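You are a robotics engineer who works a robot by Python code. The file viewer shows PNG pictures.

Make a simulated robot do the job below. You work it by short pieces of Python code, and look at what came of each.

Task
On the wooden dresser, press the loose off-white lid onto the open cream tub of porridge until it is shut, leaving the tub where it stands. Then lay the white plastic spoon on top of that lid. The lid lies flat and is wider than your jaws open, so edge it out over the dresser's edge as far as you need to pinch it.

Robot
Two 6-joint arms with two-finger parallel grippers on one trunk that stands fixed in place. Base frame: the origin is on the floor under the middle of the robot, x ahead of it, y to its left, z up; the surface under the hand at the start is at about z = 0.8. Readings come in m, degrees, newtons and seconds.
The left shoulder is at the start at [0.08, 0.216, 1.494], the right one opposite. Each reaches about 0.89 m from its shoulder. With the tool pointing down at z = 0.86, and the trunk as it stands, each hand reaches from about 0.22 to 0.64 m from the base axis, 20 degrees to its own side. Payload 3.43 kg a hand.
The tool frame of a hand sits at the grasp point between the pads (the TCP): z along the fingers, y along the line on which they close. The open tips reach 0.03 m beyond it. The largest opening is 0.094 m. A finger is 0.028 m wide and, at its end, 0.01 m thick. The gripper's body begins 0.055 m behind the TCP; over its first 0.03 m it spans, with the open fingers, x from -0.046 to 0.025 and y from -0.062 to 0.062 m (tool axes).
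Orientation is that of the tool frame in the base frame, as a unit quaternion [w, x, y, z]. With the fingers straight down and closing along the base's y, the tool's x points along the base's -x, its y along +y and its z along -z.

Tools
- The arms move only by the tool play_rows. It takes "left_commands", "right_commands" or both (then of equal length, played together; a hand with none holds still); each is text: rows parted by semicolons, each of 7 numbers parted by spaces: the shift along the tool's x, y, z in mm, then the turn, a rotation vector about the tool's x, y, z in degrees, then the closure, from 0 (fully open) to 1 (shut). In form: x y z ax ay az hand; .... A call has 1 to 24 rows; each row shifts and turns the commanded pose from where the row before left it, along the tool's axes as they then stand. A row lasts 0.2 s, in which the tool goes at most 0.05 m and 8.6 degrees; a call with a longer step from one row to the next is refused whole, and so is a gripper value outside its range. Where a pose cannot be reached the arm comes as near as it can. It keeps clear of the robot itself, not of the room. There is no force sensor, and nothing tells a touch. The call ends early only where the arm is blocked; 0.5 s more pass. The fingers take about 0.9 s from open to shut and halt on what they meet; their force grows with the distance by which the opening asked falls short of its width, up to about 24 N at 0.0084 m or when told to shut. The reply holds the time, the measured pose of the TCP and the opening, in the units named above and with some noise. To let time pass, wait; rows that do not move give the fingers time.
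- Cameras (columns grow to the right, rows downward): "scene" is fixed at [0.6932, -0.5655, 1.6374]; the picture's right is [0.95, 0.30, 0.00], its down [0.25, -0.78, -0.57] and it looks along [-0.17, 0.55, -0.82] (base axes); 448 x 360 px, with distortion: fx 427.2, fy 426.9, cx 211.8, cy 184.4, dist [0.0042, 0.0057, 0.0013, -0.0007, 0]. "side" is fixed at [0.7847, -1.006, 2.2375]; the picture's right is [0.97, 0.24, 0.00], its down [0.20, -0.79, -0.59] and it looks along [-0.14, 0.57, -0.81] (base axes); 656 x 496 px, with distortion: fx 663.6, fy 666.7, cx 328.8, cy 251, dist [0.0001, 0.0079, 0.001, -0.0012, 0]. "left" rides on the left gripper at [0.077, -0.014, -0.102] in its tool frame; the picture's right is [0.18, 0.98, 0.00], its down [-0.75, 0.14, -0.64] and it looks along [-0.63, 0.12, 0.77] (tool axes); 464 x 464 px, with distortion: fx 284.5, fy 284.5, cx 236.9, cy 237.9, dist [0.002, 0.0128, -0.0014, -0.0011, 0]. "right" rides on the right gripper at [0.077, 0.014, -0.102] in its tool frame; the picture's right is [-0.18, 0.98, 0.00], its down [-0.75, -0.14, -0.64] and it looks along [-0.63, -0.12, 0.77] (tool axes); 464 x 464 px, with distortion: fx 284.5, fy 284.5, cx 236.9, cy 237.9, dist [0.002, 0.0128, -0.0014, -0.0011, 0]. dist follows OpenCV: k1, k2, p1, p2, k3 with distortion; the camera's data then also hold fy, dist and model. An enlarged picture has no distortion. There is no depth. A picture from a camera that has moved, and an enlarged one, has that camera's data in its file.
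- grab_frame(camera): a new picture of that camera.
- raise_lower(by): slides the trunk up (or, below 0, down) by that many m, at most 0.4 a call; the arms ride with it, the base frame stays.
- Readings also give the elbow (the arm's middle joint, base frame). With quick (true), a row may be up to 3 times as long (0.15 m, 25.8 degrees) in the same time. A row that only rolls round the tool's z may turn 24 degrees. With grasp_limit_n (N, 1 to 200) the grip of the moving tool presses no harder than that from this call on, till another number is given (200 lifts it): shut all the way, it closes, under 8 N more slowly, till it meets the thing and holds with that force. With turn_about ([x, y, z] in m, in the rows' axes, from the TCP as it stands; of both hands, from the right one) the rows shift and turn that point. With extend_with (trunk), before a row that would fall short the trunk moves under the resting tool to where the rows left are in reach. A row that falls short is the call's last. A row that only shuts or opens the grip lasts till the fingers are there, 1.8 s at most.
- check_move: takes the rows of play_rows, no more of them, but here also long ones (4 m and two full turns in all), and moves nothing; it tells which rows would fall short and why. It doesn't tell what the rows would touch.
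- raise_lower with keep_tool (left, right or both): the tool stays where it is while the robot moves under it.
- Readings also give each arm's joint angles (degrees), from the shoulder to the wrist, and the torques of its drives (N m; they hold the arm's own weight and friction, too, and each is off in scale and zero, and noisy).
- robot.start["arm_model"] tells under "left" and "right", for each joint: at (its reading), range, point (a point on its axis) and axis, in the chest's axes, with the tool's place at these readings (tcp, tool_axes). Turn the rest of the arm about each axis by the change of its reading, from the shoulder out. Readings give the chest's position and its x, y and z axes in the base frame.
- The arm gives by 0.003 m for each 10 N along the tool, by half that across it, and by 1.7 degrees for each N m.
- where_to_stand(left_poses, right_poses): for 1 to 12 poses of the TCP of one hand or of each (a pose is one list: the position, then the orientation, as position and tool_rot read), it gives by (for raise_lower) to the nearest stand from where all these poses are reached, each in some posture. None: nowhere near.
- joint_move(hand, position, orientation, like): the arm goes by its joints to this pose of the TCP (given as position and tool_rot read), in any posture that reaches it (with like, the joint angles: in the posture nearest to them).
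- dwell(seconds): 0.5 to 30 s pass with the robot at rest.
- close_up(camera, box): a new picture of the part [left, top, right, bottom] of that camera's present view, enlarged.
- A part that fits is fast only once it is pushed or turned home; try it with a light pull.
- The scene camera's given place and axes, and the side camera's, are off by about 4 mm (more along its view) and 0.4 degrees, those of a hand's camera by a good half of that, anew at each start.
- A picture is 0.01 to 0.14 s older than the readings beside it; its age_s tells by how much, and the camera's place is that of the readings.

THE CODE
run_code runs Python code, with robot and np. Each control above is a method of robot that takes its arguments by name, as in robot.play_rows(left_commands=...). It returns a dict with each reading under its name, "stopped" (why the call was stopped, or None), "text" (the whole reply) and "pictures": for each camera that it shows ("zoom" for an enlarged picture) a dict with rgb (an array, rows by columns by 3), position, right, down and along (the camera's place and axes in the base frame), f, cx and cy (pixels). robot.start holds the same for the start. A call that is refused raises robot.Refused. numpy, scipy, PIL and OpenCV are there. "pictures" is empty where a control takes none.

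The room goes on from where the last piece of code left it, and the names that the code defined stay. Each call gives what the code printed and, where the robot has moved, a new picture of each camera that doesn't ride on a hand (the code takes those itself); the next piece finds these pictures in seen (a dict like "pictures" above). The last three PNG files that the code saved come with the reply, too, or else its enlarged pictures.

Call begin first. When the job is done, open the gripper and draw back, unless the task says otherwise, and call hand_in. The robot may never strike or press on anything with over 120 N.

Request:
begin()

```text
The code runs in /workdir/runs/start0.
time_s: 0.0
left_position: [0.6413, 0.1409, 1.1151]
left_tool_rot: [0.0, 0.001, 1.0, -0.001]
left_gripper_width: 0.0942
left_joint angles: [-7.6, 39.4, 0.0, 72.3, 0.0, -111.7, 7.6]
left_joint torques: [-1.1, 20.35, -0.34, 5.68, 0.01, -0.16, 0.04]
left_elbow: [0.3348, 0.1799, 1.2383]
right_position: [0.5482, -0.3291, 1.0723]
right_tool_rot: [0.001, -0.001, 1.0, 0.0]
right_gripper_width: 0.0939
right_joint angles: [13.5, 23.3, 0.0, 91.9, 0.0, -115.2, -13.5]
right_joint torques: [0.21, 11.54, 0.83, 7.07, 0.0, 0.1, 0.03]
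right_elbow: [0.2537, -0.2596, 1.1741]
trunk travel left (down, up): [-0.825, 0.015]
chest position: [-0.0001, -0.0, 1.4943]
chest axes: [[1.0, 0.0, -0.0003], [0.0, 1.0, 0.0], [0.0003, 0.0, 1.0]]
at 0 s; pictures: scene, side
```

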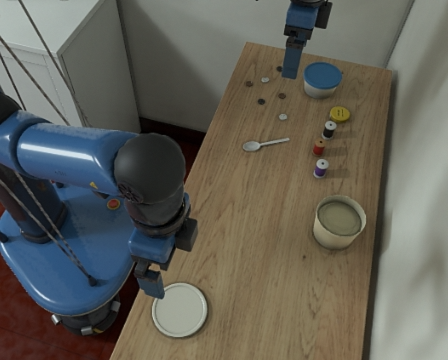

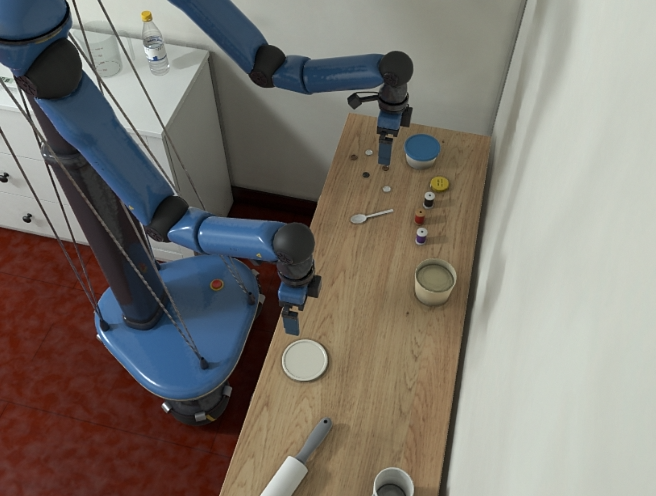

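```python
import numpy as np, cv2
from PIL import Image
print(robot.start.keys())
print(robot.start['arm_model'])
for k,v in robot.start['pictures'].items():
    print(k,{a:b for a,b in v.items() if a!='rgb'})
L=robot.grab_frame(camera='left'); R=robot.grab_frame(camera='right')
print(R['text'])
print({a:b for a,b in R['pictures']['right'].items() if a!='rgb'})
Image.fromarray(L['pictures']['left']['rgb']).resize((928,928),Image.LANCZOS).save('l.png')
Image.fromarray(R['pictures']['right']['rgb']).resize((928,928),Image.LANCZOS).save('r.png')
```

```text
dict_keys(['stopped', 'text', 'time_s', 'left_position', 'left_tool_rot', 'left_gripper_width', 'left_joint angles', 'left_joint torques', 'left_elbow', 'right_position', 'right_tool_rot', 'right_gripper_width', 'right_joint angles', 'right_joint torques', 'right_elbow', 'trunk travel left (down, up)', 'chest position', 'chest axes', 'pictures', 'arm_model'])
{'left': {'at': [-7.61, 39.38, 0.0, 72.31, -0.01, -111.69, 7.6], 'range': [[-107.0, 107.0], [-66.0, 124.0], [0.0, 0.0], [2.0, 147.0], [-164.0, 164.0], [-115.0, 115.0], [-172.0, 172.0]], 'point': [[0.0795, 0.2157, 0.1021], [0.0796, 0.2157, 0.0002], [0.148, 0.2066, -0.0838], [0.3359, 0.1815, -0.2564], [0.4431, 0.1672, -0.2532], [0.6419, 0.1406, -0.1733], [0.642, 0.1406, -0.2433]], 'axis': [[-0.0003, 0.0, 1.0], [-0.1324, -0.9912, 0.0], [0.0, 0.0, 0.0], [-0.1324, -0.9912, 0.0], [-0.9209, 0.123, -0.3698], [-0.1323, -0.9912, -0.0001], [-0.0002, -0.0001, 1.0]], 'slides': [False, False, False, False, False, False, False], 'tcp': [0.642, 0.1406, -0.3783], 'tool_axes': [[-1.0, 0.0001, -0.0002], [0.0001, 1.0, 0.0001], [0.0002, 0.0001, -1.0]]}, 'right': {'at': [13.51, 23.33, 0.0, 91.94, 0.0, -115.16, -13.51], 'range': [[-107.0, 107.0], [-66.0, 124.0], [0.0, 0.0], [2.0, 147.0],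 [-164.0, 164.0], [-115.0, 115.0], [-172.0, 172.0]], 'point': [[0.0795, -0.2156, 0.1021], [0.0796, -0.2156, 0.0002], [0.1215, -0.2256, -0.0996], [0.2523, -0.257, -0.3178], [0.357, -0.2822, -0.3079], [0.5468, -0.3278, -0.2157], [0.547, -0.3279, -0.2857]], 'axis': [[0.0003, 0.0, -1.0], [-0.2336, -0.9723, 0.0], [0.0, 0.0, 0.0], [-0.2336, -0.9723, 0.0], [0.8792, -0.2112, 0.4271], [-0.2336, -0.9723, 0.0], [0.002, -0.0005, -1.0]], 'slides': [False, False, False, False, False, False, False], 'tcp': [0.5473, -0.3279, -0.4207], 'tool_axes': [[-1.0, 0.0, -0.002], [0.0, 1.0, -0.0005], [0.002, -0.0005, -1.0]]}}
scene {'position': array([ 0.6932, -0.5655,  1.6374]), 'right': array([0.9529, 0.3034, 0.    ]), 'down': array([ 0.2485, -0.7805, -0.5736]), 'along': array([-0.174 ,  0.5465, -0.8192]), 'f': 427.2, 'cx': 211.8, 'cy': 184.4, 'fy': 426.9, 'dist': array([ 0.0042,  0.0057,  0.0013, -0.0007,  0.    ]), 'model': 'radial', 'age_s': 0.055}
right {'position': array([ 0.4705, -0.314 ,  1.1729]), 'right': array([ 1.845e-01,  9.828e-01, -2.000e-04]), 'down': array([ 0.7524, -0.1411,  0.6435]), 'along': array([ 0.6323, -0.1188, -0.7655]), 'f': 284.5, 'cx': 236.9, 'cy': 237.9, 'fy': 284.5, 'dist': array([ 0.002 ,  0.0128, -0.0014, -0.0011,  0.    ]), 'model': 'radial', 'age_s': 0.045}
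left {'position': array([0.565 , 0.127 , 1.2183]), 'right': array([-1.846e-01,  9.828e-01,  8.000e-04]), 'down': array([0.7545, 0.1412, 0.641 ]), 'along': array([ 0.6298,  0.119 , -0.7675]), 'f': 284.5, 'cx': 236.9, 'cy': 237.9, 'fy': 284.5, 'dist': array([ 0.002 ,  0.0128, -0.0014, -0.0011,  0.    ]), 'model': 'radial', 'age_s': 0.056}
side {'position': array([ 0.7847, -1.006 ,  2.2375]), 'right': array([0.9704, 0.2415, 0.    ]), 'down': array([ 0.1954, -0.7854, -0.5873]), 'along': array([-0.1418,  0.57  , -0.8093]), 'f': 663.6, 'cx': 328.8, 'cy': 251.0, 'fy': 666.7, 'dist': array([ 0.0001,  0.0079,  0.001 , -0.0012,  0.    ]), 'model': 'radial', 'age_s': 0.056}
taken
{'position': array([ 0.4705, -0.314 ,  1.1729]), 'right': array([ 1.845e-01,  9.828e-01, -2.000e-04]), 'down': array([ 0.7524, -0.1411,  0.6435]), 'along': array([ 0.6323, -0.1188, -0.7655]), 'f': 284.5, 'cx': 236.9, 'cy': 237.9, 'fy': 284.5, 'dist': array([ 0.002 ,  0.0128, -0.0014, -0.0011,  0.    ]), 'model': 'radial', 'age_s': 0.045}
at 0 s; pictures: l.png, r.png
```

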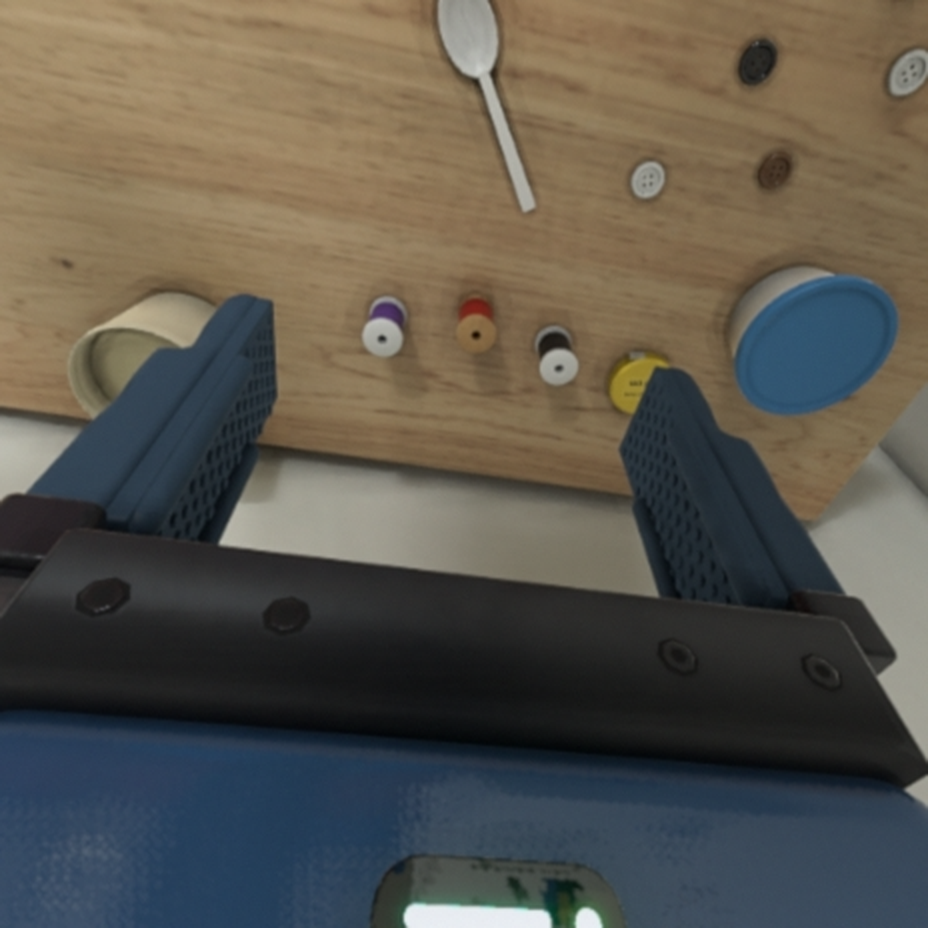

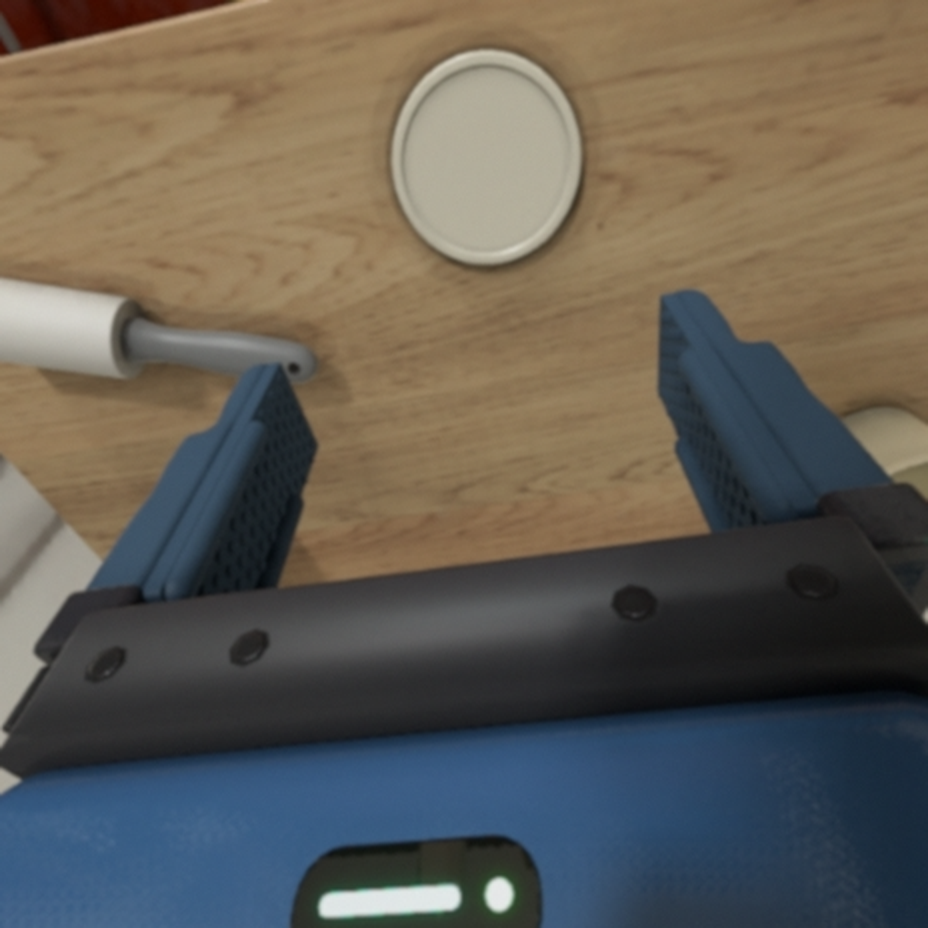

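```python
from scipy.spatial.transform import Rotation as Rot
def ray(p,u,v):
    if 'dist' in p and p['dist'] is not None and np.any(p['dist']):
        K=np.array([[p['f'],0,p['cx']],[0,p.get('fy',p['f']),p['cy']],[0,0,1]])
        x,y=cv2.undistortPoints(np.array([[[u,v]]],float),K,np.array(p['dist'],float))[0,0]
    else:
        x=(u-p['cx'])/p['f']; y=(v-p['cy'])/p.get('fy',p['f'])
    d=x*np.array(p['right'])+y*np.array(p['down'])+np.array(p['along'])
    return np.array(p['position']),d/np.linalg.norm(d)
def onz(p,u,v,z):
    o,d=ray(p,u,v); return o+d*(z-o[2])/d[2]
def proj(p,X):
    X=np.atleast_2d(X)-np.array(p['position'])
    x=X@p['right']/(X@p['along']); y=X@p['down']/(X@p['along'])
    if 'dist' in p and p['dist'] is not None:
        k1,k2,p1,p2,k3=p['dist']; r2=x*x+y*y
        s=1+k1*r2+k2*r2*r2+k3*r2**3
        x,y=x*s+2*p1*x*y+p2*(r2+2*x*x), y*s+p1*(r2+2*y*y)+2*p2*x*y
    return np.stack([x*p['f']+p['cx'],y*p.get('fy',p['f'])+p['cy']],1)
def tri(rs):
    A=np.zeros((3,3));b=np.zeros(3)
    for o,d in rs:
        M=np.eye(3)-np.outer(d,d);A+=M;b+=M@o
    X=np.linalg.solve(A,b)
    return X,[np.linalg.norm(np.cross(X-o,d)) for o,d in rs]
def zoom(cam,box,name=None):
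    r=robot.close_up(camera=cam,box=box); p=r['pictures']['zoom']
    if name: Image.fromarray(p['rgb']).save(name)
    return p
z1=zoom('scene',[140,272,220,352],'a.png')
z2=zoom('scene',[300,182,380,262],'b.png')
z3=zoom('side',[395,240,475,320],'c.png')
print(z1['rgb'].shape,{a:b for a,b in z1.items() if a!='rgb'})
```

```text
(358, 448, 3) {'position': array([ 0.6932, -0.5655,  1.6374]), 'right': array([0.9529, 0.3034, 0.    ]), 'down': array([ 0.2485, -0.7805, -0.5736]), 'along': array([-0.174 ,  0.5465, -0.8192]), 'f': 1917.3, 'cx': 366.3, 'cy': -392.8, 'age_s': 0.055}
at 0 s; pictures: a.png, b.png, c.png
```

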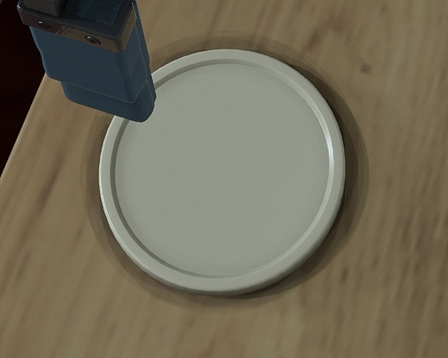

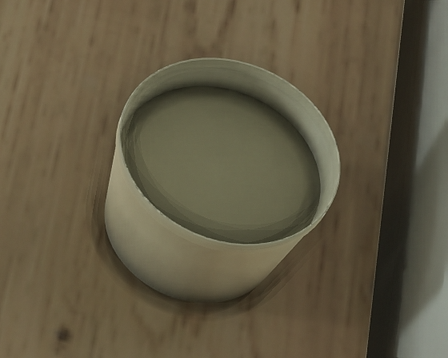

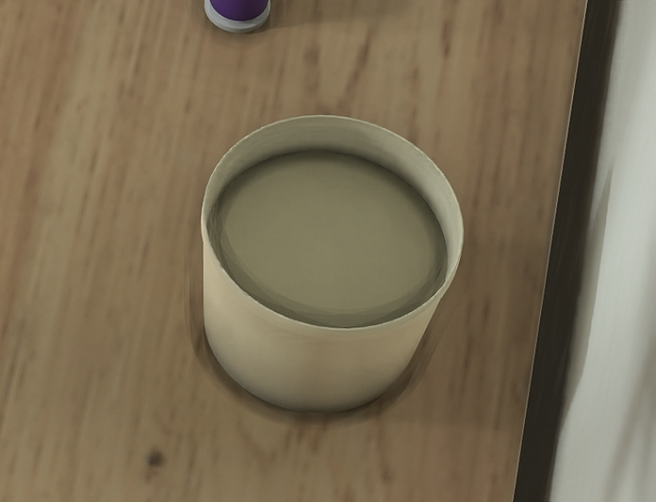

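```python
S0=robot.start['pictures']['scene']; D0=robot.start['pictures']['side']; Lp=L['pictures']['left']; Rp=R['pictures']['right']
def h(u): return (u+0.5)/2-0.5
print('lid',tri([ray(Rp,h(487),h(157)),ray(z1,222,168),ray(D0,304.5,359.5)]))
print('knot',tri([ray(Lp,h(66),h(263)),ray(z2,63,335),ray(z3,155,459)]))
print('wbutton',tri([ray(Lp,h(648),h(180)),ray(S0,283,117),ray(D0,387,189)]))
print('bbutton',tri([ray(Lp,h(757),h(61)),ray(S0,261,101.5),ray(D0,366,174.5)]))
print('spoon end',tri([ray(Lp,h(529),h(210)),ray(S0,289,140.5),ray(D0,392.5,210.5)]))
print('tub top',tri([ray(z2,229,150),ray(z3,332,221)]))
for z in (0.79,0.8):
  print(z)
  print('edge R',[onz(Rp,h(u),h(v),z).round(4) for u,v in [(0,57),(270,0)]])
  print('edge S',[onz(S0,u,v,z).round(4) for u,v in [(246,42),(110,359),(393,69),(362,359)]])
  print('edge D',[onz(D0,u,v,z).round(4) for u,v in [(350,114),(220,495),(490,136),(441,495)]])
```

```text
lid (array([ 0.54719641, -0.31622997,  0.79518864]), [np.float64(0.005554349166031647), np.float64(0.0030538165437088193), np.float64(0.005666059826373001)])
knot (array([ 0.7648666 , -0.13217971,  0.8038442 ]), [np.float64(0.0018362122239373466), np.float64(0.005299075142052904), np.float64(0.006242677684326556)])
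wbutton (array([0.63578739, 0.25878191, 0.80157501]), [np.float64(0.0018795119811596927), np.float64(0.005098861726684299), np.float64(0.006515713111054104)])
bbutton (array([0.56546413, 0.29657411, 0.80383498]), [np.float64(0.00242739451166814), np.float64(0.004695140947367262), np.float64(0.0069859367511101705)])
spoon end (array([0.66750438, 0.18541956, 0.79942735]), [np.float64(0.0005857309262238615), np.float64(0.0043966026703338365), np.float64(0.004762277535201973)])
tub top (array([8.22277789e-01, 6.14154822e-04, 7.98033636e-01]), [np.float64(0.0008001663932601634), np.float64(0.0008001663932600941)])
0.79
edge R [array([ 0.4524, -0.5687,  0.79  ]), array([ 0.4546, -0.4173,  0.79  ])]
edge S [array([0.4494, 0.5569, 0.79  ]), array([ 0.4526, -0.4397,  0.79  ]), array([0.9013, 0.5658, 0.79  ]), array([ 0.9039, -0.2961,  0.79  ])]
edge D [array([0.4674, 0.5481, 0.79  ]), array([ 0.4608, -0.6616,  0.79  ]), array([0.9084, 0.5571, 0.79  ]), array([ 0.9173, -0.5484,  0.79  ])]
0.8
edge R [array([ 0.4529, -0.562 ,  0.8   ]), array([ 0.455 , -0.4146,  0.8   ])]
edge S [array([0.4523, 0.5436, 0.8   ]), array([ 0.4554, -0.4412,  0.8   ]), array([0.8988, 0.5525, 0.8   ]), array([ 0.9014, -0.2993,  0.8   ])]
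edge D [array([0.4696, 0.5373, 0.8   ]), array([ 0.463, -0.664,  0.8  ]), array([0.9075, 0.5463, 0.8   ]), array([ 0.9164, -0.5516,  0.8   ])]
at 0 s; pictures: none, as the robot has not moved
```

```python
import time
ST=dict(robot.start); GR={'left':0.0,'right':0.0}
def q2R(q): return Rot.from_quat([q[1],q[2],q[3],q[0]]).as_matrix()
def R2q(M):
    x,y,z,w=Rot.from_matrix(M).as_quat(); return [float(w),float(x),float(y),float(z)]
def upd(r):
    for k,v in r.items():
        if k not in('pictures',): ST[k]=v
    return r
def pose(hd): return np.array(ST[hd+'_position'],float),q2R(ST[hd+'_tool_rot'])
def mkrows(p0,R0,p1,R1,g,step=0.03,astep=6,n=None):
    rv=Rot.from_matrix(R0.T@R1).as_rotvec()
    if n is None: n=max(1,int(np.ceil(max(np.linalg.norm(p1-p0)/step,np.degrees(np.linalg.norm(rv))/astep))))
    rows=[];Rc=R0
    for i in range(n):
        s=Rc.T@(p1-p0)/n*1000
        rows.append(list(s)+list(np.degrees(rv)/n)+[g])
        Rc=Rc@Rot.from_rotvec(rv/n).as_matrix()
    return rows
def txt(rows): return '; '.join(' '.join('%.3f'%x for x in r) for r in rows)
def play(hd,rows,**kw):
    r=None
    for i in range(0,len(rows),24):
        r=upd(robot.play_rows(**{hd+'_commands':txt(rows[i:i+24])},**kw))
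        if r['stopped']: print('STOPPED',r['stopped']); break
    return r
def show(hd):
    p,Rm=pose(hd)
    print(hd,'p',p.round(4),'z',Rm[:,2].round(3),'y',Rm[:,1].round(3),'w',ST[hd+'_gripper_width'],'q',ST[hd+'_joint angles'],'tq',ST[hd+'_joint torques'],'chest',ST['chest position'][2])
def move(hd,p1=None,R1=None,g=None,step=0.03,astep=6,quiet=False,**kw):
    p0,R0=pose(hd)
    p1=p0 if p1 is None else np.array(p1,float); R1=R0 if R1 is None else R1
    if g is not None: GR[hd]=g
    r=play(hd,mkrows(p0,R0,p1,R1,GR[hd],step,astep),**kw)
    if not quiet: show(hd)
    return r
def check(hd,p1,R1):
    p0,R0=pose(hd)
    return robot.check_move(**{hd+'_commands':txt(mkrows(p0,R0,np.array(p1,float),R1,GR[hd],0.1,20))})['text']
RD=np.array([[-1,0,0],[0,1,0],[0,0,-1.]])
def Rz(a): return Rot.from_euler('z',a,degrees=True).as_matrix()
def Ry(a): return Rot.from_euler('y',a,degrees=True).as_matrix()
def Rx(a): return Rot.from_euler('x',a,degrees=True).as_matrix()
VIEWS=[]
def snap(cam,name=None,scale=2,keep=True):
    r=robot.grab_frame(camera=cam); p=dict(r['pictures'][cam]); p['cam']=cam
    if cam in('left','right'): p['tp'],p['tR']=pose(cam)
    if keep: VIEWS.append(p)
    if name: Image.fromarray(p['rgb']).resize((p['rgb'].shape[1]*scale,p['rgb'].shape[0]*scale),Image.LANCZOS).save(name)
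    return p
snap('right');snap('left');snap('scene');snap('side')
print(check('right',[0.68,-0.17,1.05],RD@np.eye(3)))
print(check('right',[0.70,-0.17,1.05],Ry(-15)@RD))
```

```text
every row is in reach
every row is in reach
at 0 s; pictures: scene, side
```

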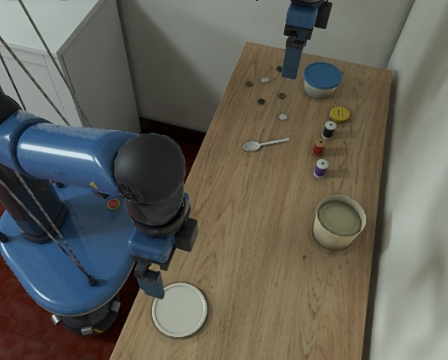

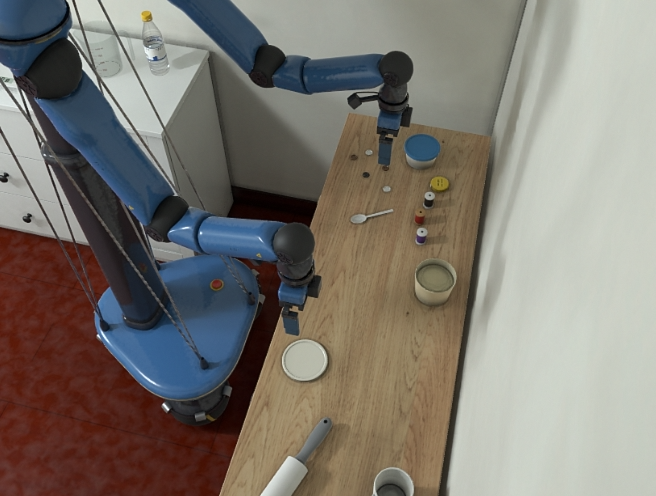

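```python
move('right',[0.62,-0.22,1.05],Ry(-15)@RD); snap('right','a.png')
move('right',[0.72,-0.10,1.02],Ry(-25)@RD); snap('right','b.png')
move('right',[0.76,-0.14,1.03],Rz(25)@Ry(-15)@RD); snap('right','c.png')
```

```text
right p [ 0.6201 -0.2202  1.0493] z [ 0.258 -0.    -0.966] y [0.002 1.    0.   ] w 0.0939 q [0.5, 23.0, 0.0, 87.1, 0.1, -95.1, -0.3] tq [0.94, 11.68, 1.1, 7.83, 0.16, 0.46, -0.07] chest 1.4943
right p [ 0.7192 -0.0995  1.0203] z [ 0.424 -0.002 -0.906] y [ 0.002  1.    -0.002] w 0.0939 q [-11.9, 36.7, 0.0, 56.6, -5.5, -68.8, 12.8] tq [0.8, 14.11, 1.32, 8.31, 0.0, 0.63, -0.01] chest 1.4943
right p [ 0.758  -0.1362  1.0299] z [ 0.243  0.105 -0.964] y [-0.408  0.913 -0.004] w 0.0939 q [-5.1, 61.8, 0.0, 11.3, 5.6, -58.6, -21.2] tq [0.84, 16.94, 1.06, 7.87, 0.24, 0.34, -0.04] chest 1.4946
at 5 s; pictures: scene, side, a.png, b.png, c.png
```

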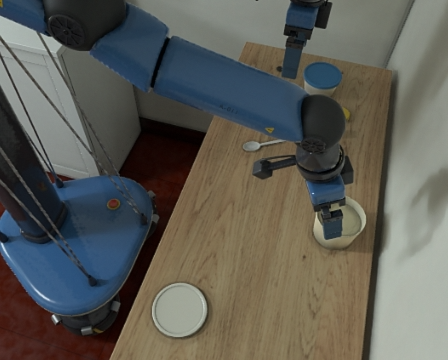

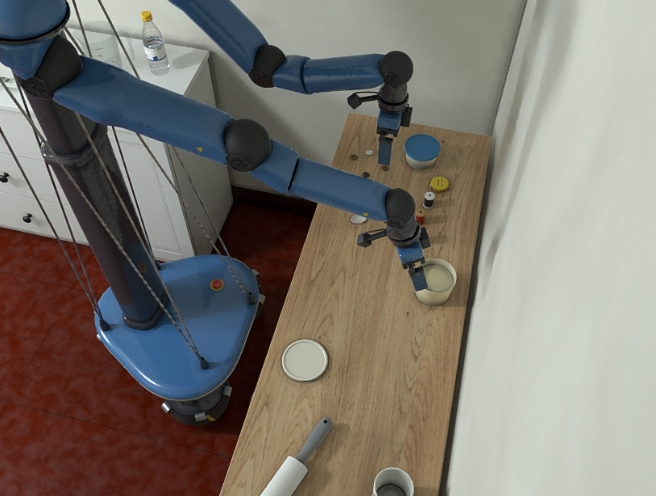

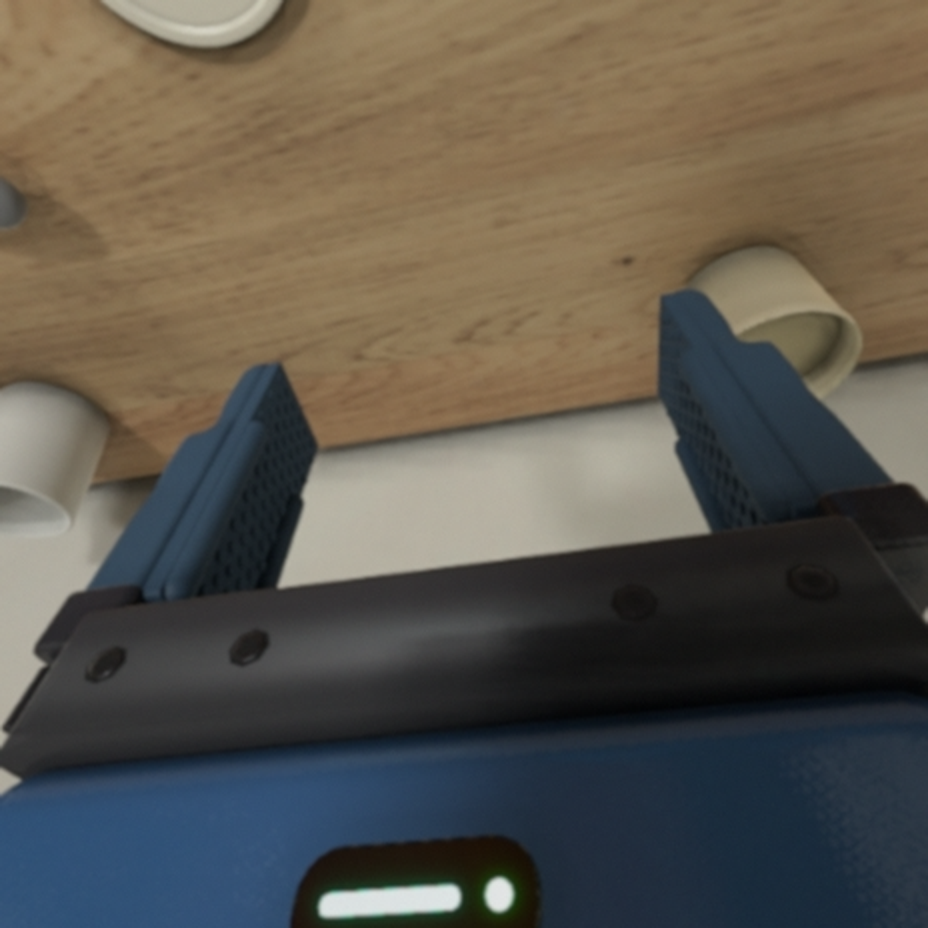

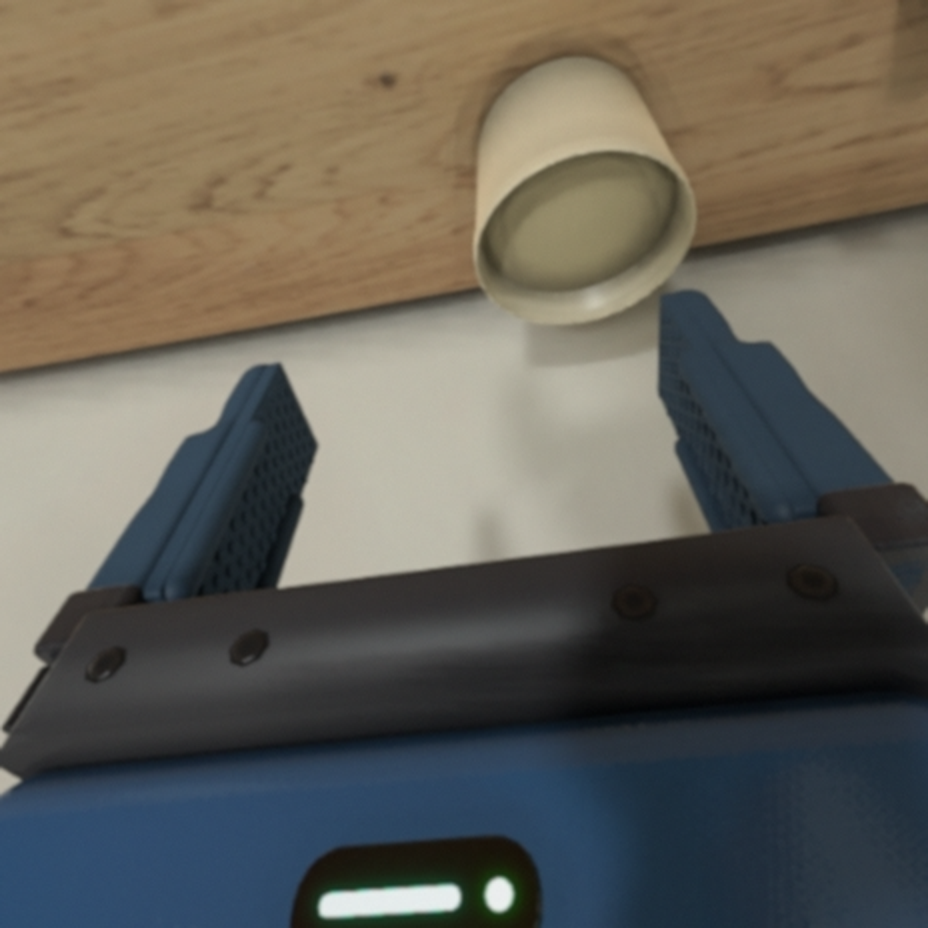

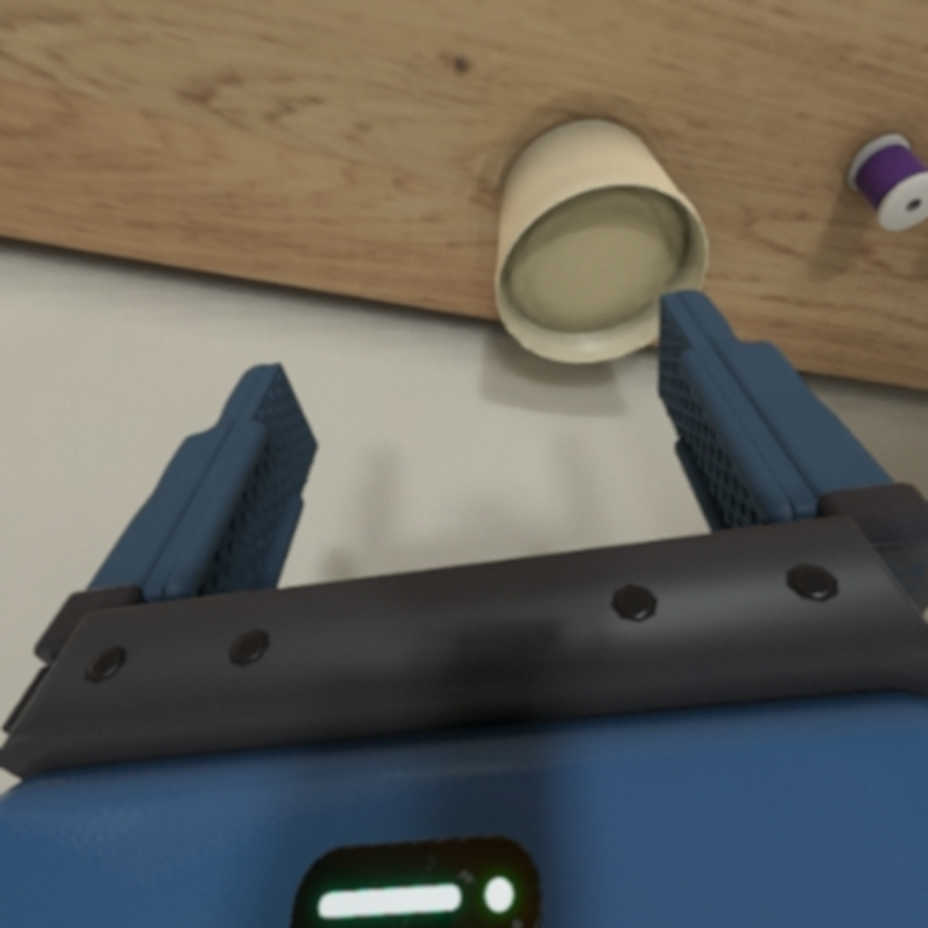

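```python
snap('scene');snap('side')
for i,(p,Rm) in enumerate([([0.72,-0.20,1.0],Rz(55)@Ry(-8)@RD),([0.72,-0.08,1.0],Rz(0)@Ry(-8)@RD),([0.68,-0.22,0.97],Rz(-30)@Ry(-5)@RD),([0.56,-0.28,0.97],Rz(-50)@RD),([0.50,-0.31,0.95],RD),([0.54,-0.30,0.97],Rz(60)@RD)]):
    t=check('right',p,Rm); print(t)
    if t.startswith('every'):
        move('right',p,Rm); snap('right','v%d.png'%i,scale=1)
import os
ims=[np.array(Image.open('v%d.png'%i)) for i in range(6) if os.path.exists('v%d.png'%i)]
while len(ims)<6: ims.append(ims[0]*0)
Image.fromarray(np.vstack([np.hstack(ims[:3]),np.hstack(ims[3:])])).save('m.png')
for i in range(6):
    if os.path.exists('v%d.png'%i): os.remove('v%d.png'%i)
```

```text
right hand would fall short: row 2 (row 2: the arm is stretched; short by 0.009 m and 4.0 degrees; the last pose is in reach with the trunk moved by -0.05 m; with extend_with the robot looks for a place from which the rows are in reach)
right hand would fall short: row 2 (row 2: the arm is stretched; short by 0.018 m and 6.0 degrees; the last pose is in reach with the trunk moved by -0.05 m; with extend_with the robot looks for a place from which the rows are in reach)
every row is in reach
right p [ 0.6799 -0.2203  0.97  ] z [ 0.075 -0.039 -0.996] y [0.499 0.867 0.004] w 0.0939 q [-0.3, 43.0, 0.0, 39.4, -2.3, -78.1, 30.6] tq [0.05, 15.98, 1.23, 7.24, -0.11, 0.21, 0.0] chest 1.4928
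every row is in reach
right p [ 0.5586 -0.2807  0.9704] z [ 0.002 -0.001 -1.   ] y [0.765 0.644 0.001] w 0.0939 q [7.7, 20.7, 0.0, 77.5, 0.0, -98.1, 42.3] tq [-0.22, 11.6, 0.97, 7.4, -0.08, 0.05, 0.01] chest 1.4928
every row is in reach
right p [ 0.5019 -0.3128  0.9504] z [ 0.     0.002 -1.   ] y [0.002 1.    0.002] w 0.0939 q [12.9, 12.3, 0.0, 85.8, 0.0, -98.2, -12.8] tq [-0.08, 9.27, 1.26, 7.86, -0.03, 0.22, 0.05] chest 1.4928
every row is in reach
right p [ 0.5396 -0.298   0.9692] z [-0.006 -0.001 -1.   ] y [-0.866  0.5    0.005] w 0.0939 q [10.1, 18.3, 0.0, 81.1, -0.2, -99.7, -70.1] tq [0.26, 10.62, 1.34, 7.43, -0.07, 0.08, 0.0] chest 1.4928
at 14 s; pictures: scene, side, m.png
```

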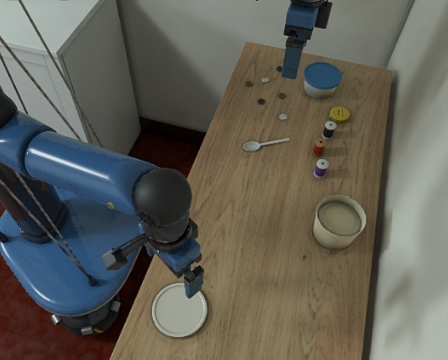

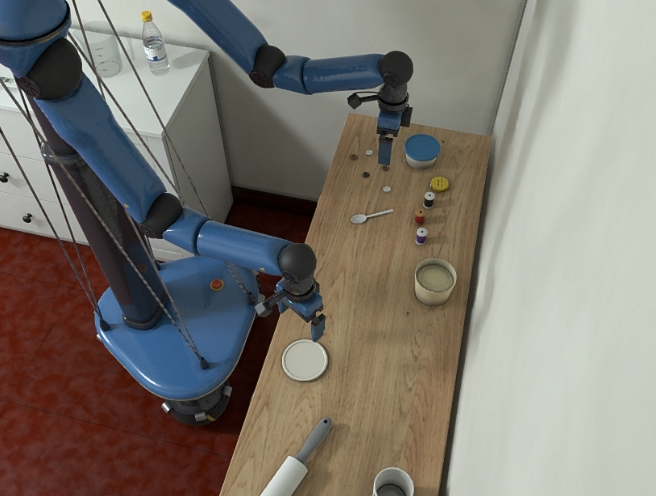

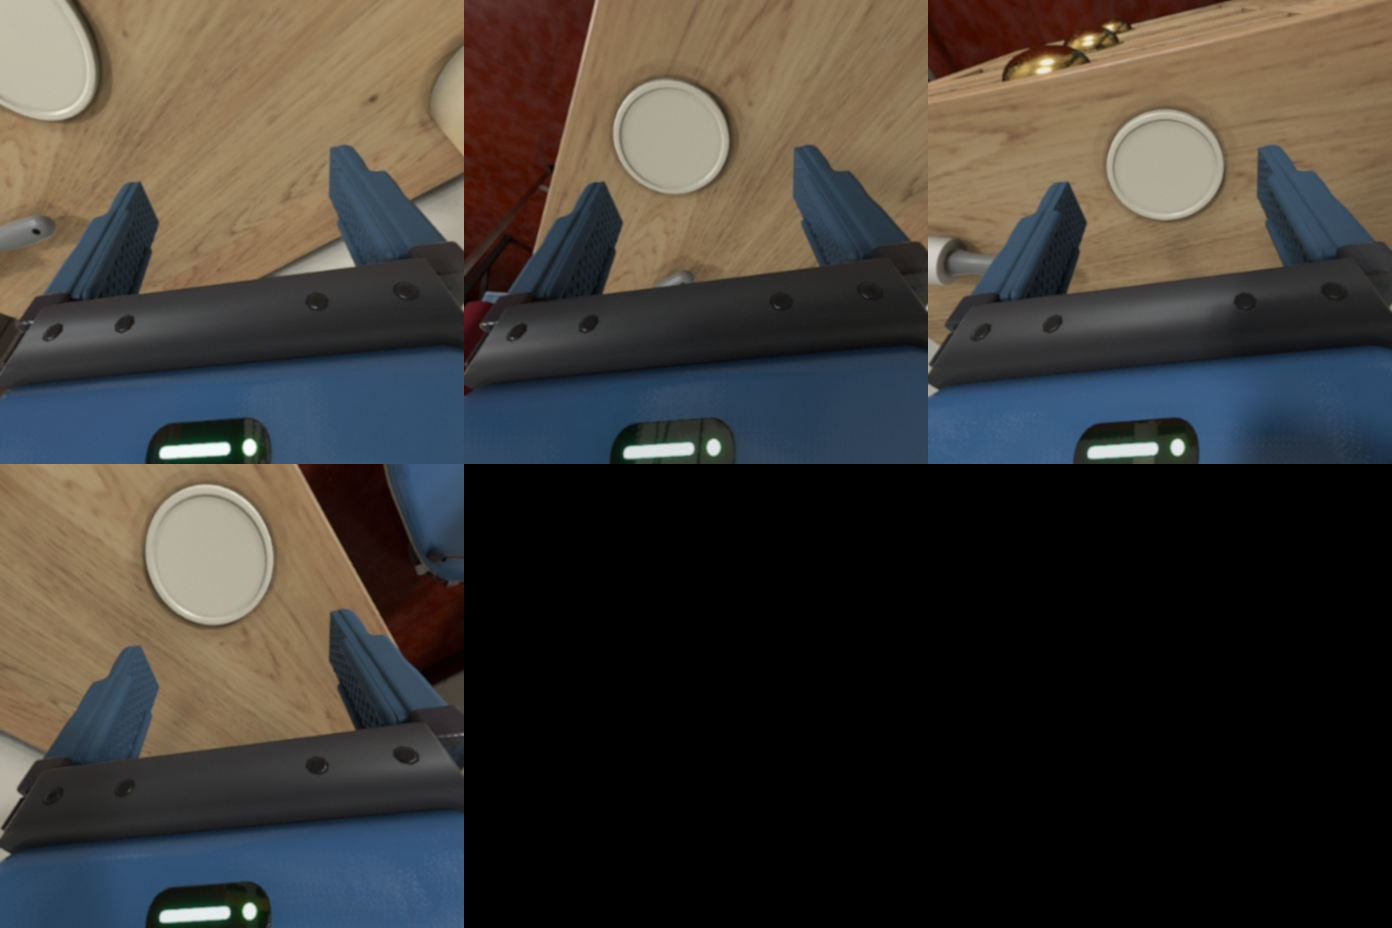

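```python
snap('scene');snap('side')
move('right',[0.50,-0.36,1.0],RD); snap('right')
ims=[]
for i,(p,Rm) in enumerate([([0.56,0.16,1.0],RD),([0.60,0.15,1.0],Rz(-50)@RD),([0.70,0.05,1.02],Rz(-35)@Ry(-12)@RD),([0.68,-0.03,1.02],Rz(-5)@Ry(-12)@RD),([0.56,0.0,1.0],Rz(-60)@RD),([0.58,0.12,0.98],Rz(40)@RD)]):
    t=check('left',p,Rm); print(t)
    if t.startswith('every'):
        move('left',p,Rm); ims.append(snap('left')['rgb'])
while len(ims)<6: ims.append(ims[0]*0)
Image.fromarray(np.vstack([np.hstack(ims[:3]),np.hstack(ims[3:])])).save('m.png')
```

```text
right p [ 0.5004 -0.3608  1.0008] z [ 0.006  0.004 -1.   ] y [0.004 1.    0.004] w 0.0939 q [19.1, 14.7, 0.0, 91.8, 0.2, -106.2, -18.8] tq [0.91, 9.78, 1.35, 7.62, -0.04, 0.01, 0.02] chest 1.4928
every row is in reach
left p [0.5604 0.1599 1.001 ] z [-0.    -0.002 -1.   ] y [ 0.002  1.    -0.002] w 0.0942 q [-6.6, 21.4, 0.0, 81.9, 0.0, -103.3, 6.6] tq [-0.95, 16.29, -0.36, 6.07, 0.06, -0.22, 0.02] chest 1.4921
every row is in reach
left p [0.6019 0.1496 0.9979] z [-0.003  0.003 -1.   ] y [0.764 0.645 0.   ] w 0.0942 q [-7.3, 28.6, 0.0, 70.0, -0.2, -98.7, -42.6] tq [-1.29, 17.3, -0.34, 6.23, -0.01, -0.08, 0.1] chest 1.492
every row is in reach
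left p [0.6974 0.049  1.0207] z [ 0.173 -0.119 -0.978] y [0.573 0.819 0.002] w 0.0942 q [-13.7, 44.9, 0.0, 44.4, 4.3, -78.1, -21.7] tq [-0.8, 21.59, -0.41, 6.53, 0.18, 0.05, 0.0] chest 1.492
every row is in reach
left p [ 0.6841 -0.0282  1.0199] z [ 0.206 -0.017 -0.978] y [0.088 0.996 0.001] w 0.0942 q [-23.3, 48.2, 0.0, 38.0, -3.9, -74.9, 18.9] tq [-0.67, 22.11, -0.45, 5.78, 0.07, 0.21, 0.01] chest 1.492
every row is in reach
left p [5.567e-01 2.000e-04 9.998e-01] z [ 0.003  0.001 -1.   ] y [0.865 0.501 0.003] w 0.0942 q [-24.4, 28.3, 0.0, 70.8, 0.0, -99.1, -35.6] tq [-0.95, 18.06, -0.35, 5.95, -0.08, -0.22, -0.01] chest 1.492
every row is in reach
left p [0.5807 0.119  0.9788] z [-0.004  0.001 -1.   ] y [-0.645  0.765  0.003] w 0.0942 q [-10.9, 25.7, 0.0, 71.1, 0.0, -97.1, 51.1] tq [-0.94, 16.82, -0.33, 6.08, 0.03, -0.11, -0.01] chest 1.492
at 30 s; pictures: scene, side, m.png
```

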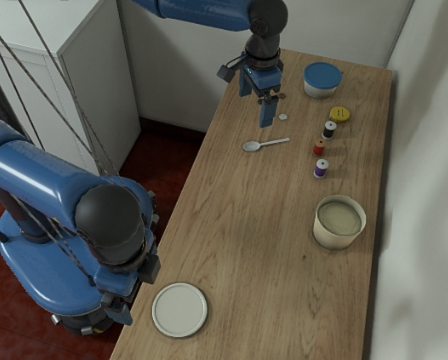

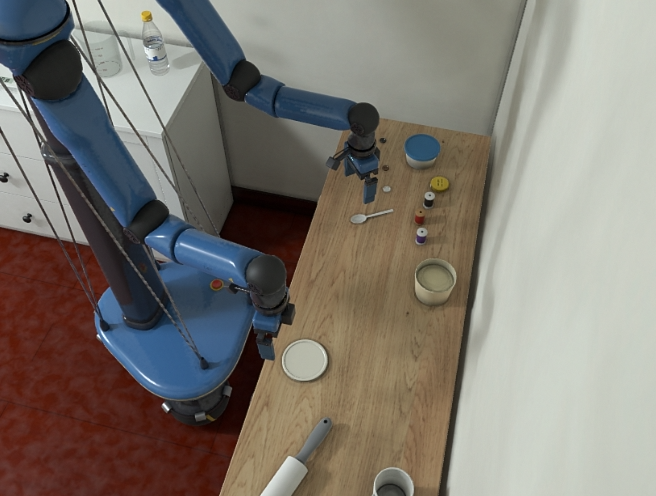

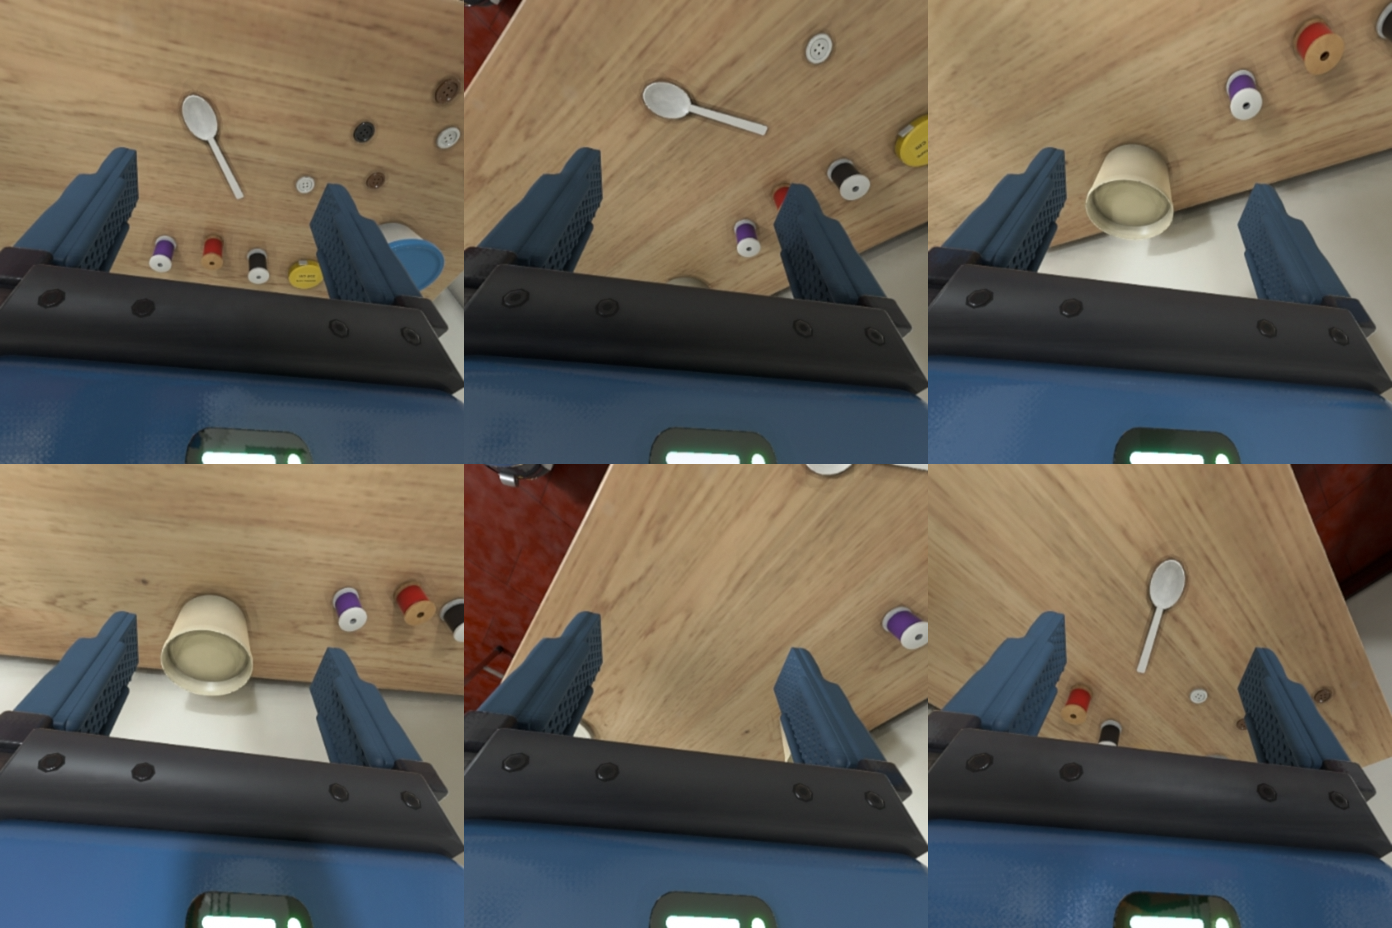

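```python
from scipy.optimize import least_squares
for c,b in [('scene',[100,200,300,360]),('scene',[180,120,400,300]),('side',[230,220,470,420])]:
    p=dict(zoom(c,b)); p['cam']=c; VIEWS.append(p)
X0,X1,Y0,Y1=0.44,0.92,-0.65,0.55
gx,gy=np.meshgrid(np.arange(X0,X1,0.001),np.arange(Y0,Y1,0.001),indexing='ij')
CAL={c:np.zeros(6) for c in('left','right','scene','side')}
def corr(p,cal=None):
    c=(cal or CAL)[p['cam']]
    M=np.stack([p['right'],p['down'],p['along']],1)
    U,_,Vt=np.linalg.svd(M); M=U@Vt
    q=dict(p); q['position']=np.array(p['position'])+M@c[:3]
    M=M@Rot.from_rotvec(c[3:]).as_matrix(); q['right'],q['down'],q['along']=M.T
    return q
def ortho(p,z):
    P=np.stack([gx.ravel(),gy.ravel(),np.full(gx.size,z)],1)
    uv=proj(p,P).astype(np.float32); uv[((P-p['position'])@p['along'])<0.05]=-100
    rgb=p['rgb']; hsv=cv2.cvtColor(cv2.GaussianBlur(rgb,(0,0),1.2),cv2.COLOR_RGB2HSV)
    m=((hsv[...,0]>=9)&(hsv[...,0]<=24)&(hsv[...,1]>62)&(hsv[...,1]<150)&(hsv[...,2]>60)).astype(np.uint8)
    m=cv2.erode(m,np.ones((5,5),np.uint8))
    U=uv[:,0].reshape(gx.shape);V=uv[:,1].reshape(gx.shape)
    im=cv2.remap(rgb,U,V,cv2.INTER_CUBIC); mm=cv2.remap(m,U,V,cv2.INTER_NEAREST)
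    mm[(gx<0.465)|(gx>0.89)]=0
    g=np.log(im.astype(np.float32).mean(2)+5); mf=mm.astype(np.float32)
    bl=lambda s:cv2.GaussianBlur(g*mf,(0,0),s)/(cv2.GaussianBlur(mf,(0,0),s)+1e-6)
    return im,mm,(bl(1.2)-bl(6))*mf
def matches(z,S=14,H=24):
    cv=[corr(p) for p in VIEWS]; O=[ortho(p,z) for p in cv]; out=[]
    for i in range(len(VIEWS)):
      for j in range(i+1,len(VIEWS)):
        if VIEWS[i]['cam'] in('scene','side') and VIEWS[j]['cam'] in('scene','side'): continue
        for a in range(H+S,gx.shape[0]-H-S,30):
          for b in range(H+S,gx.shape[1]-H-S,30):
            if O[i][1][a-H:a+H+1,b-H:b+H+1].mean()<0.98 or O[j][1][a-H:a+H+1,b-H:b+H+1].mean()<0.98: continue
            r=cv2.matchTemplate(O[j][2][a-H-S:a+H+S+1,b-H-S:b+H+S+1],O[i][2][a-H:a+H+1,b-H:b+H+1],cv2.TM_CCOEFF_NORMED)
            k,l=np.unravel_index(r.argmax(),r.shape)
            if r[k,l]<0.75 or min(k,l)==0 or max(k,l)==2*S: continue
            dk=0.5*(r[k-1,l]-r[k+1,l])/(r[k-1,l]-2*r[k,l]+r[k+1,l]); dl=0.5*(r[k,l-1]-r[k,l+1])/(r[k,l-1]-2*r[k,l]+r[k,l+1])
            Pi=np.array([gx[a,b],gy[a,b],z]); Pj=Pi+np.array([k+dk-S,l+dl-S,0])*0.001
            out.append((i,j,proj(cv[i],Pi)[0],proj(cv[j],Pj)[0]))
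    return out
def camdir(p,uv):
    if p.get('dist') is not None:
        K=np.array([[p['f'],0,p['cx']],[0,p.get('fy',p['f']),p['cy']],[0,0,1]])
        xy=cv2.undistortPoints(np.array(uv,float).reshape(-1,1,2),K,np.array(p['dist'],float))[:,0]
    else: xy=(np.array(uv,float).reshape(-1,2)-[p['cx'],p['cy']])/p['f']
    return np.c_[xy,np.ones(len(xy))]
def solve(Ms,z):
    I=np.array([m[0] for m in Ms]);J=np.array([m[1] for m in Ms])
    di=np.array([camdir(VIEWS[m[0]],m[2])[0] for m in Ms]);dj=np.array([camdir(VIEWS[m[1]],m[3])[0] for m in Ms])
    names=list(CAL); hv=[k for k,p in enumerate(VIEWS) if p['cam'] in('left','right')]
    def f(x):
        cal={c:x[6*k:6*k+6] for k,c in enumerate(names)}
        Ps=[];Rs=[]
        for k,p in enumerate(VIEWS):
            c=dict(cal)
            if k in hv: c[p['cam']]=cal[p['cam']]+x[25+6*hv.index(k):31+6*hv.index(k)]
            q=corr(p,c);Ps.append(q['position']);Rs.append(np.stack([q['right'],q['down'],q['along']],1))
        Ps=np.array(Ps);Rs=np.array(Rs)
        def hit(K,d):
            D=np.einsum('nij,nj->ni',Rs[K],d); return Ps[K]+D*((x[24]-Ps[K][:,2])/D[:,2])[:,None]
        e=(hit(I,di)-hit(J,dj))[:,:2]/[0.0007,0.0012]
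        e=e/np.sqrt(np.sqrt(1+(e**2).sum(1)))[:,None]
        pr=np.r_[x[:12]/np.tile([.0025]*3+[.004]*3,2),x[12:24]/np.tile([.005]*3+[.007]*3,2),x[25:]/np.tile([.0003]*3+[.001]*3,len(hv))]
        return np.r_[e.ravel()*0.5,pr]
    x0=np.r_[np.concatenate([CAL[c] for c in names]),z,np.zeros(6*len(hv))]
    s=least_squares(f,x0,x_scale=0.001)
    for k,c in enumerate(names): CAL[c]=s.x[6*k:6*k+6]
    sd=np.sqrt(np.diag(np.linalg.inv(s.jac.T@s.jac)))
    print(len(Ms),'z',s.x[24],sd[24],'rms',np.sqrt(np.mean(s.fun[:2*len(Ms)]**2))*2)
    for k,c in enumerate(names): print(c,(CAL[c][:3]*1000).round(1),np.degrees(CAL[c][3:]).round(2),(sd[6*k:6*k+3]*1000).round(1))
    print('per view',np.abs(s.x[25:].reshape(-1,6)).mean(0))
    return s.x[24]
ZT=0.80
t=time.time()
for it in range(2):
    Ms=matches(ZT,S=14 if it==0 else 5); ZT=solve(Ms,ZT); print(time.time()-t)
```

```text
5701 z 0.799892903055302 0.000951812878122115 rms 0.3175802578265913
left [ 2.6 -1.2  3.2] [-0.05  0.1   0.11] [0.4 0.7 0.7]
right [-0.3  0.7  1.3] [-0.24  0.27  0.14] [0.4 0.7 0.6]
scene [-3.6  1.9 -6.4] [-0.13  0.37 -0.05] [1.1 1.  0.8]
side [0.  3.4 0.6] [ 0.16 -0.15 -0.03] [1.7 1.4 1.3]
per view [0.00031937 0.00024076 0.000193   0.00091677 0.00101547 0.00062778]
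29.3383309841156
6354 z 0.8000070958740888 0.0009329616851160514 rms 0.30986829677335825
left [ 2.5 -1.1  3.1] [-0.05  0.12  0.12] [0.3 0.7 0.7]
right [-0.2  0.9  1.3] [-0.23  0.25  0.13] [0.3 0.6 0.6]
scene [-3.3  2.3 -6.3] [-0.1   0.35 -0.04] [1.  0.9 0.8]
side [0.5 3.6 0.7] [ 0.16 -0.17 -0.02] [1.6 1.3 1.3]
per view [0.00032843 0.00025519 0.00019927 0.00092133 0.00098277 0.00065846]
53.56281280517578
at 30 s; pictures: 061_zoom.png, 062_zoom.png, 063_zoom.png
```

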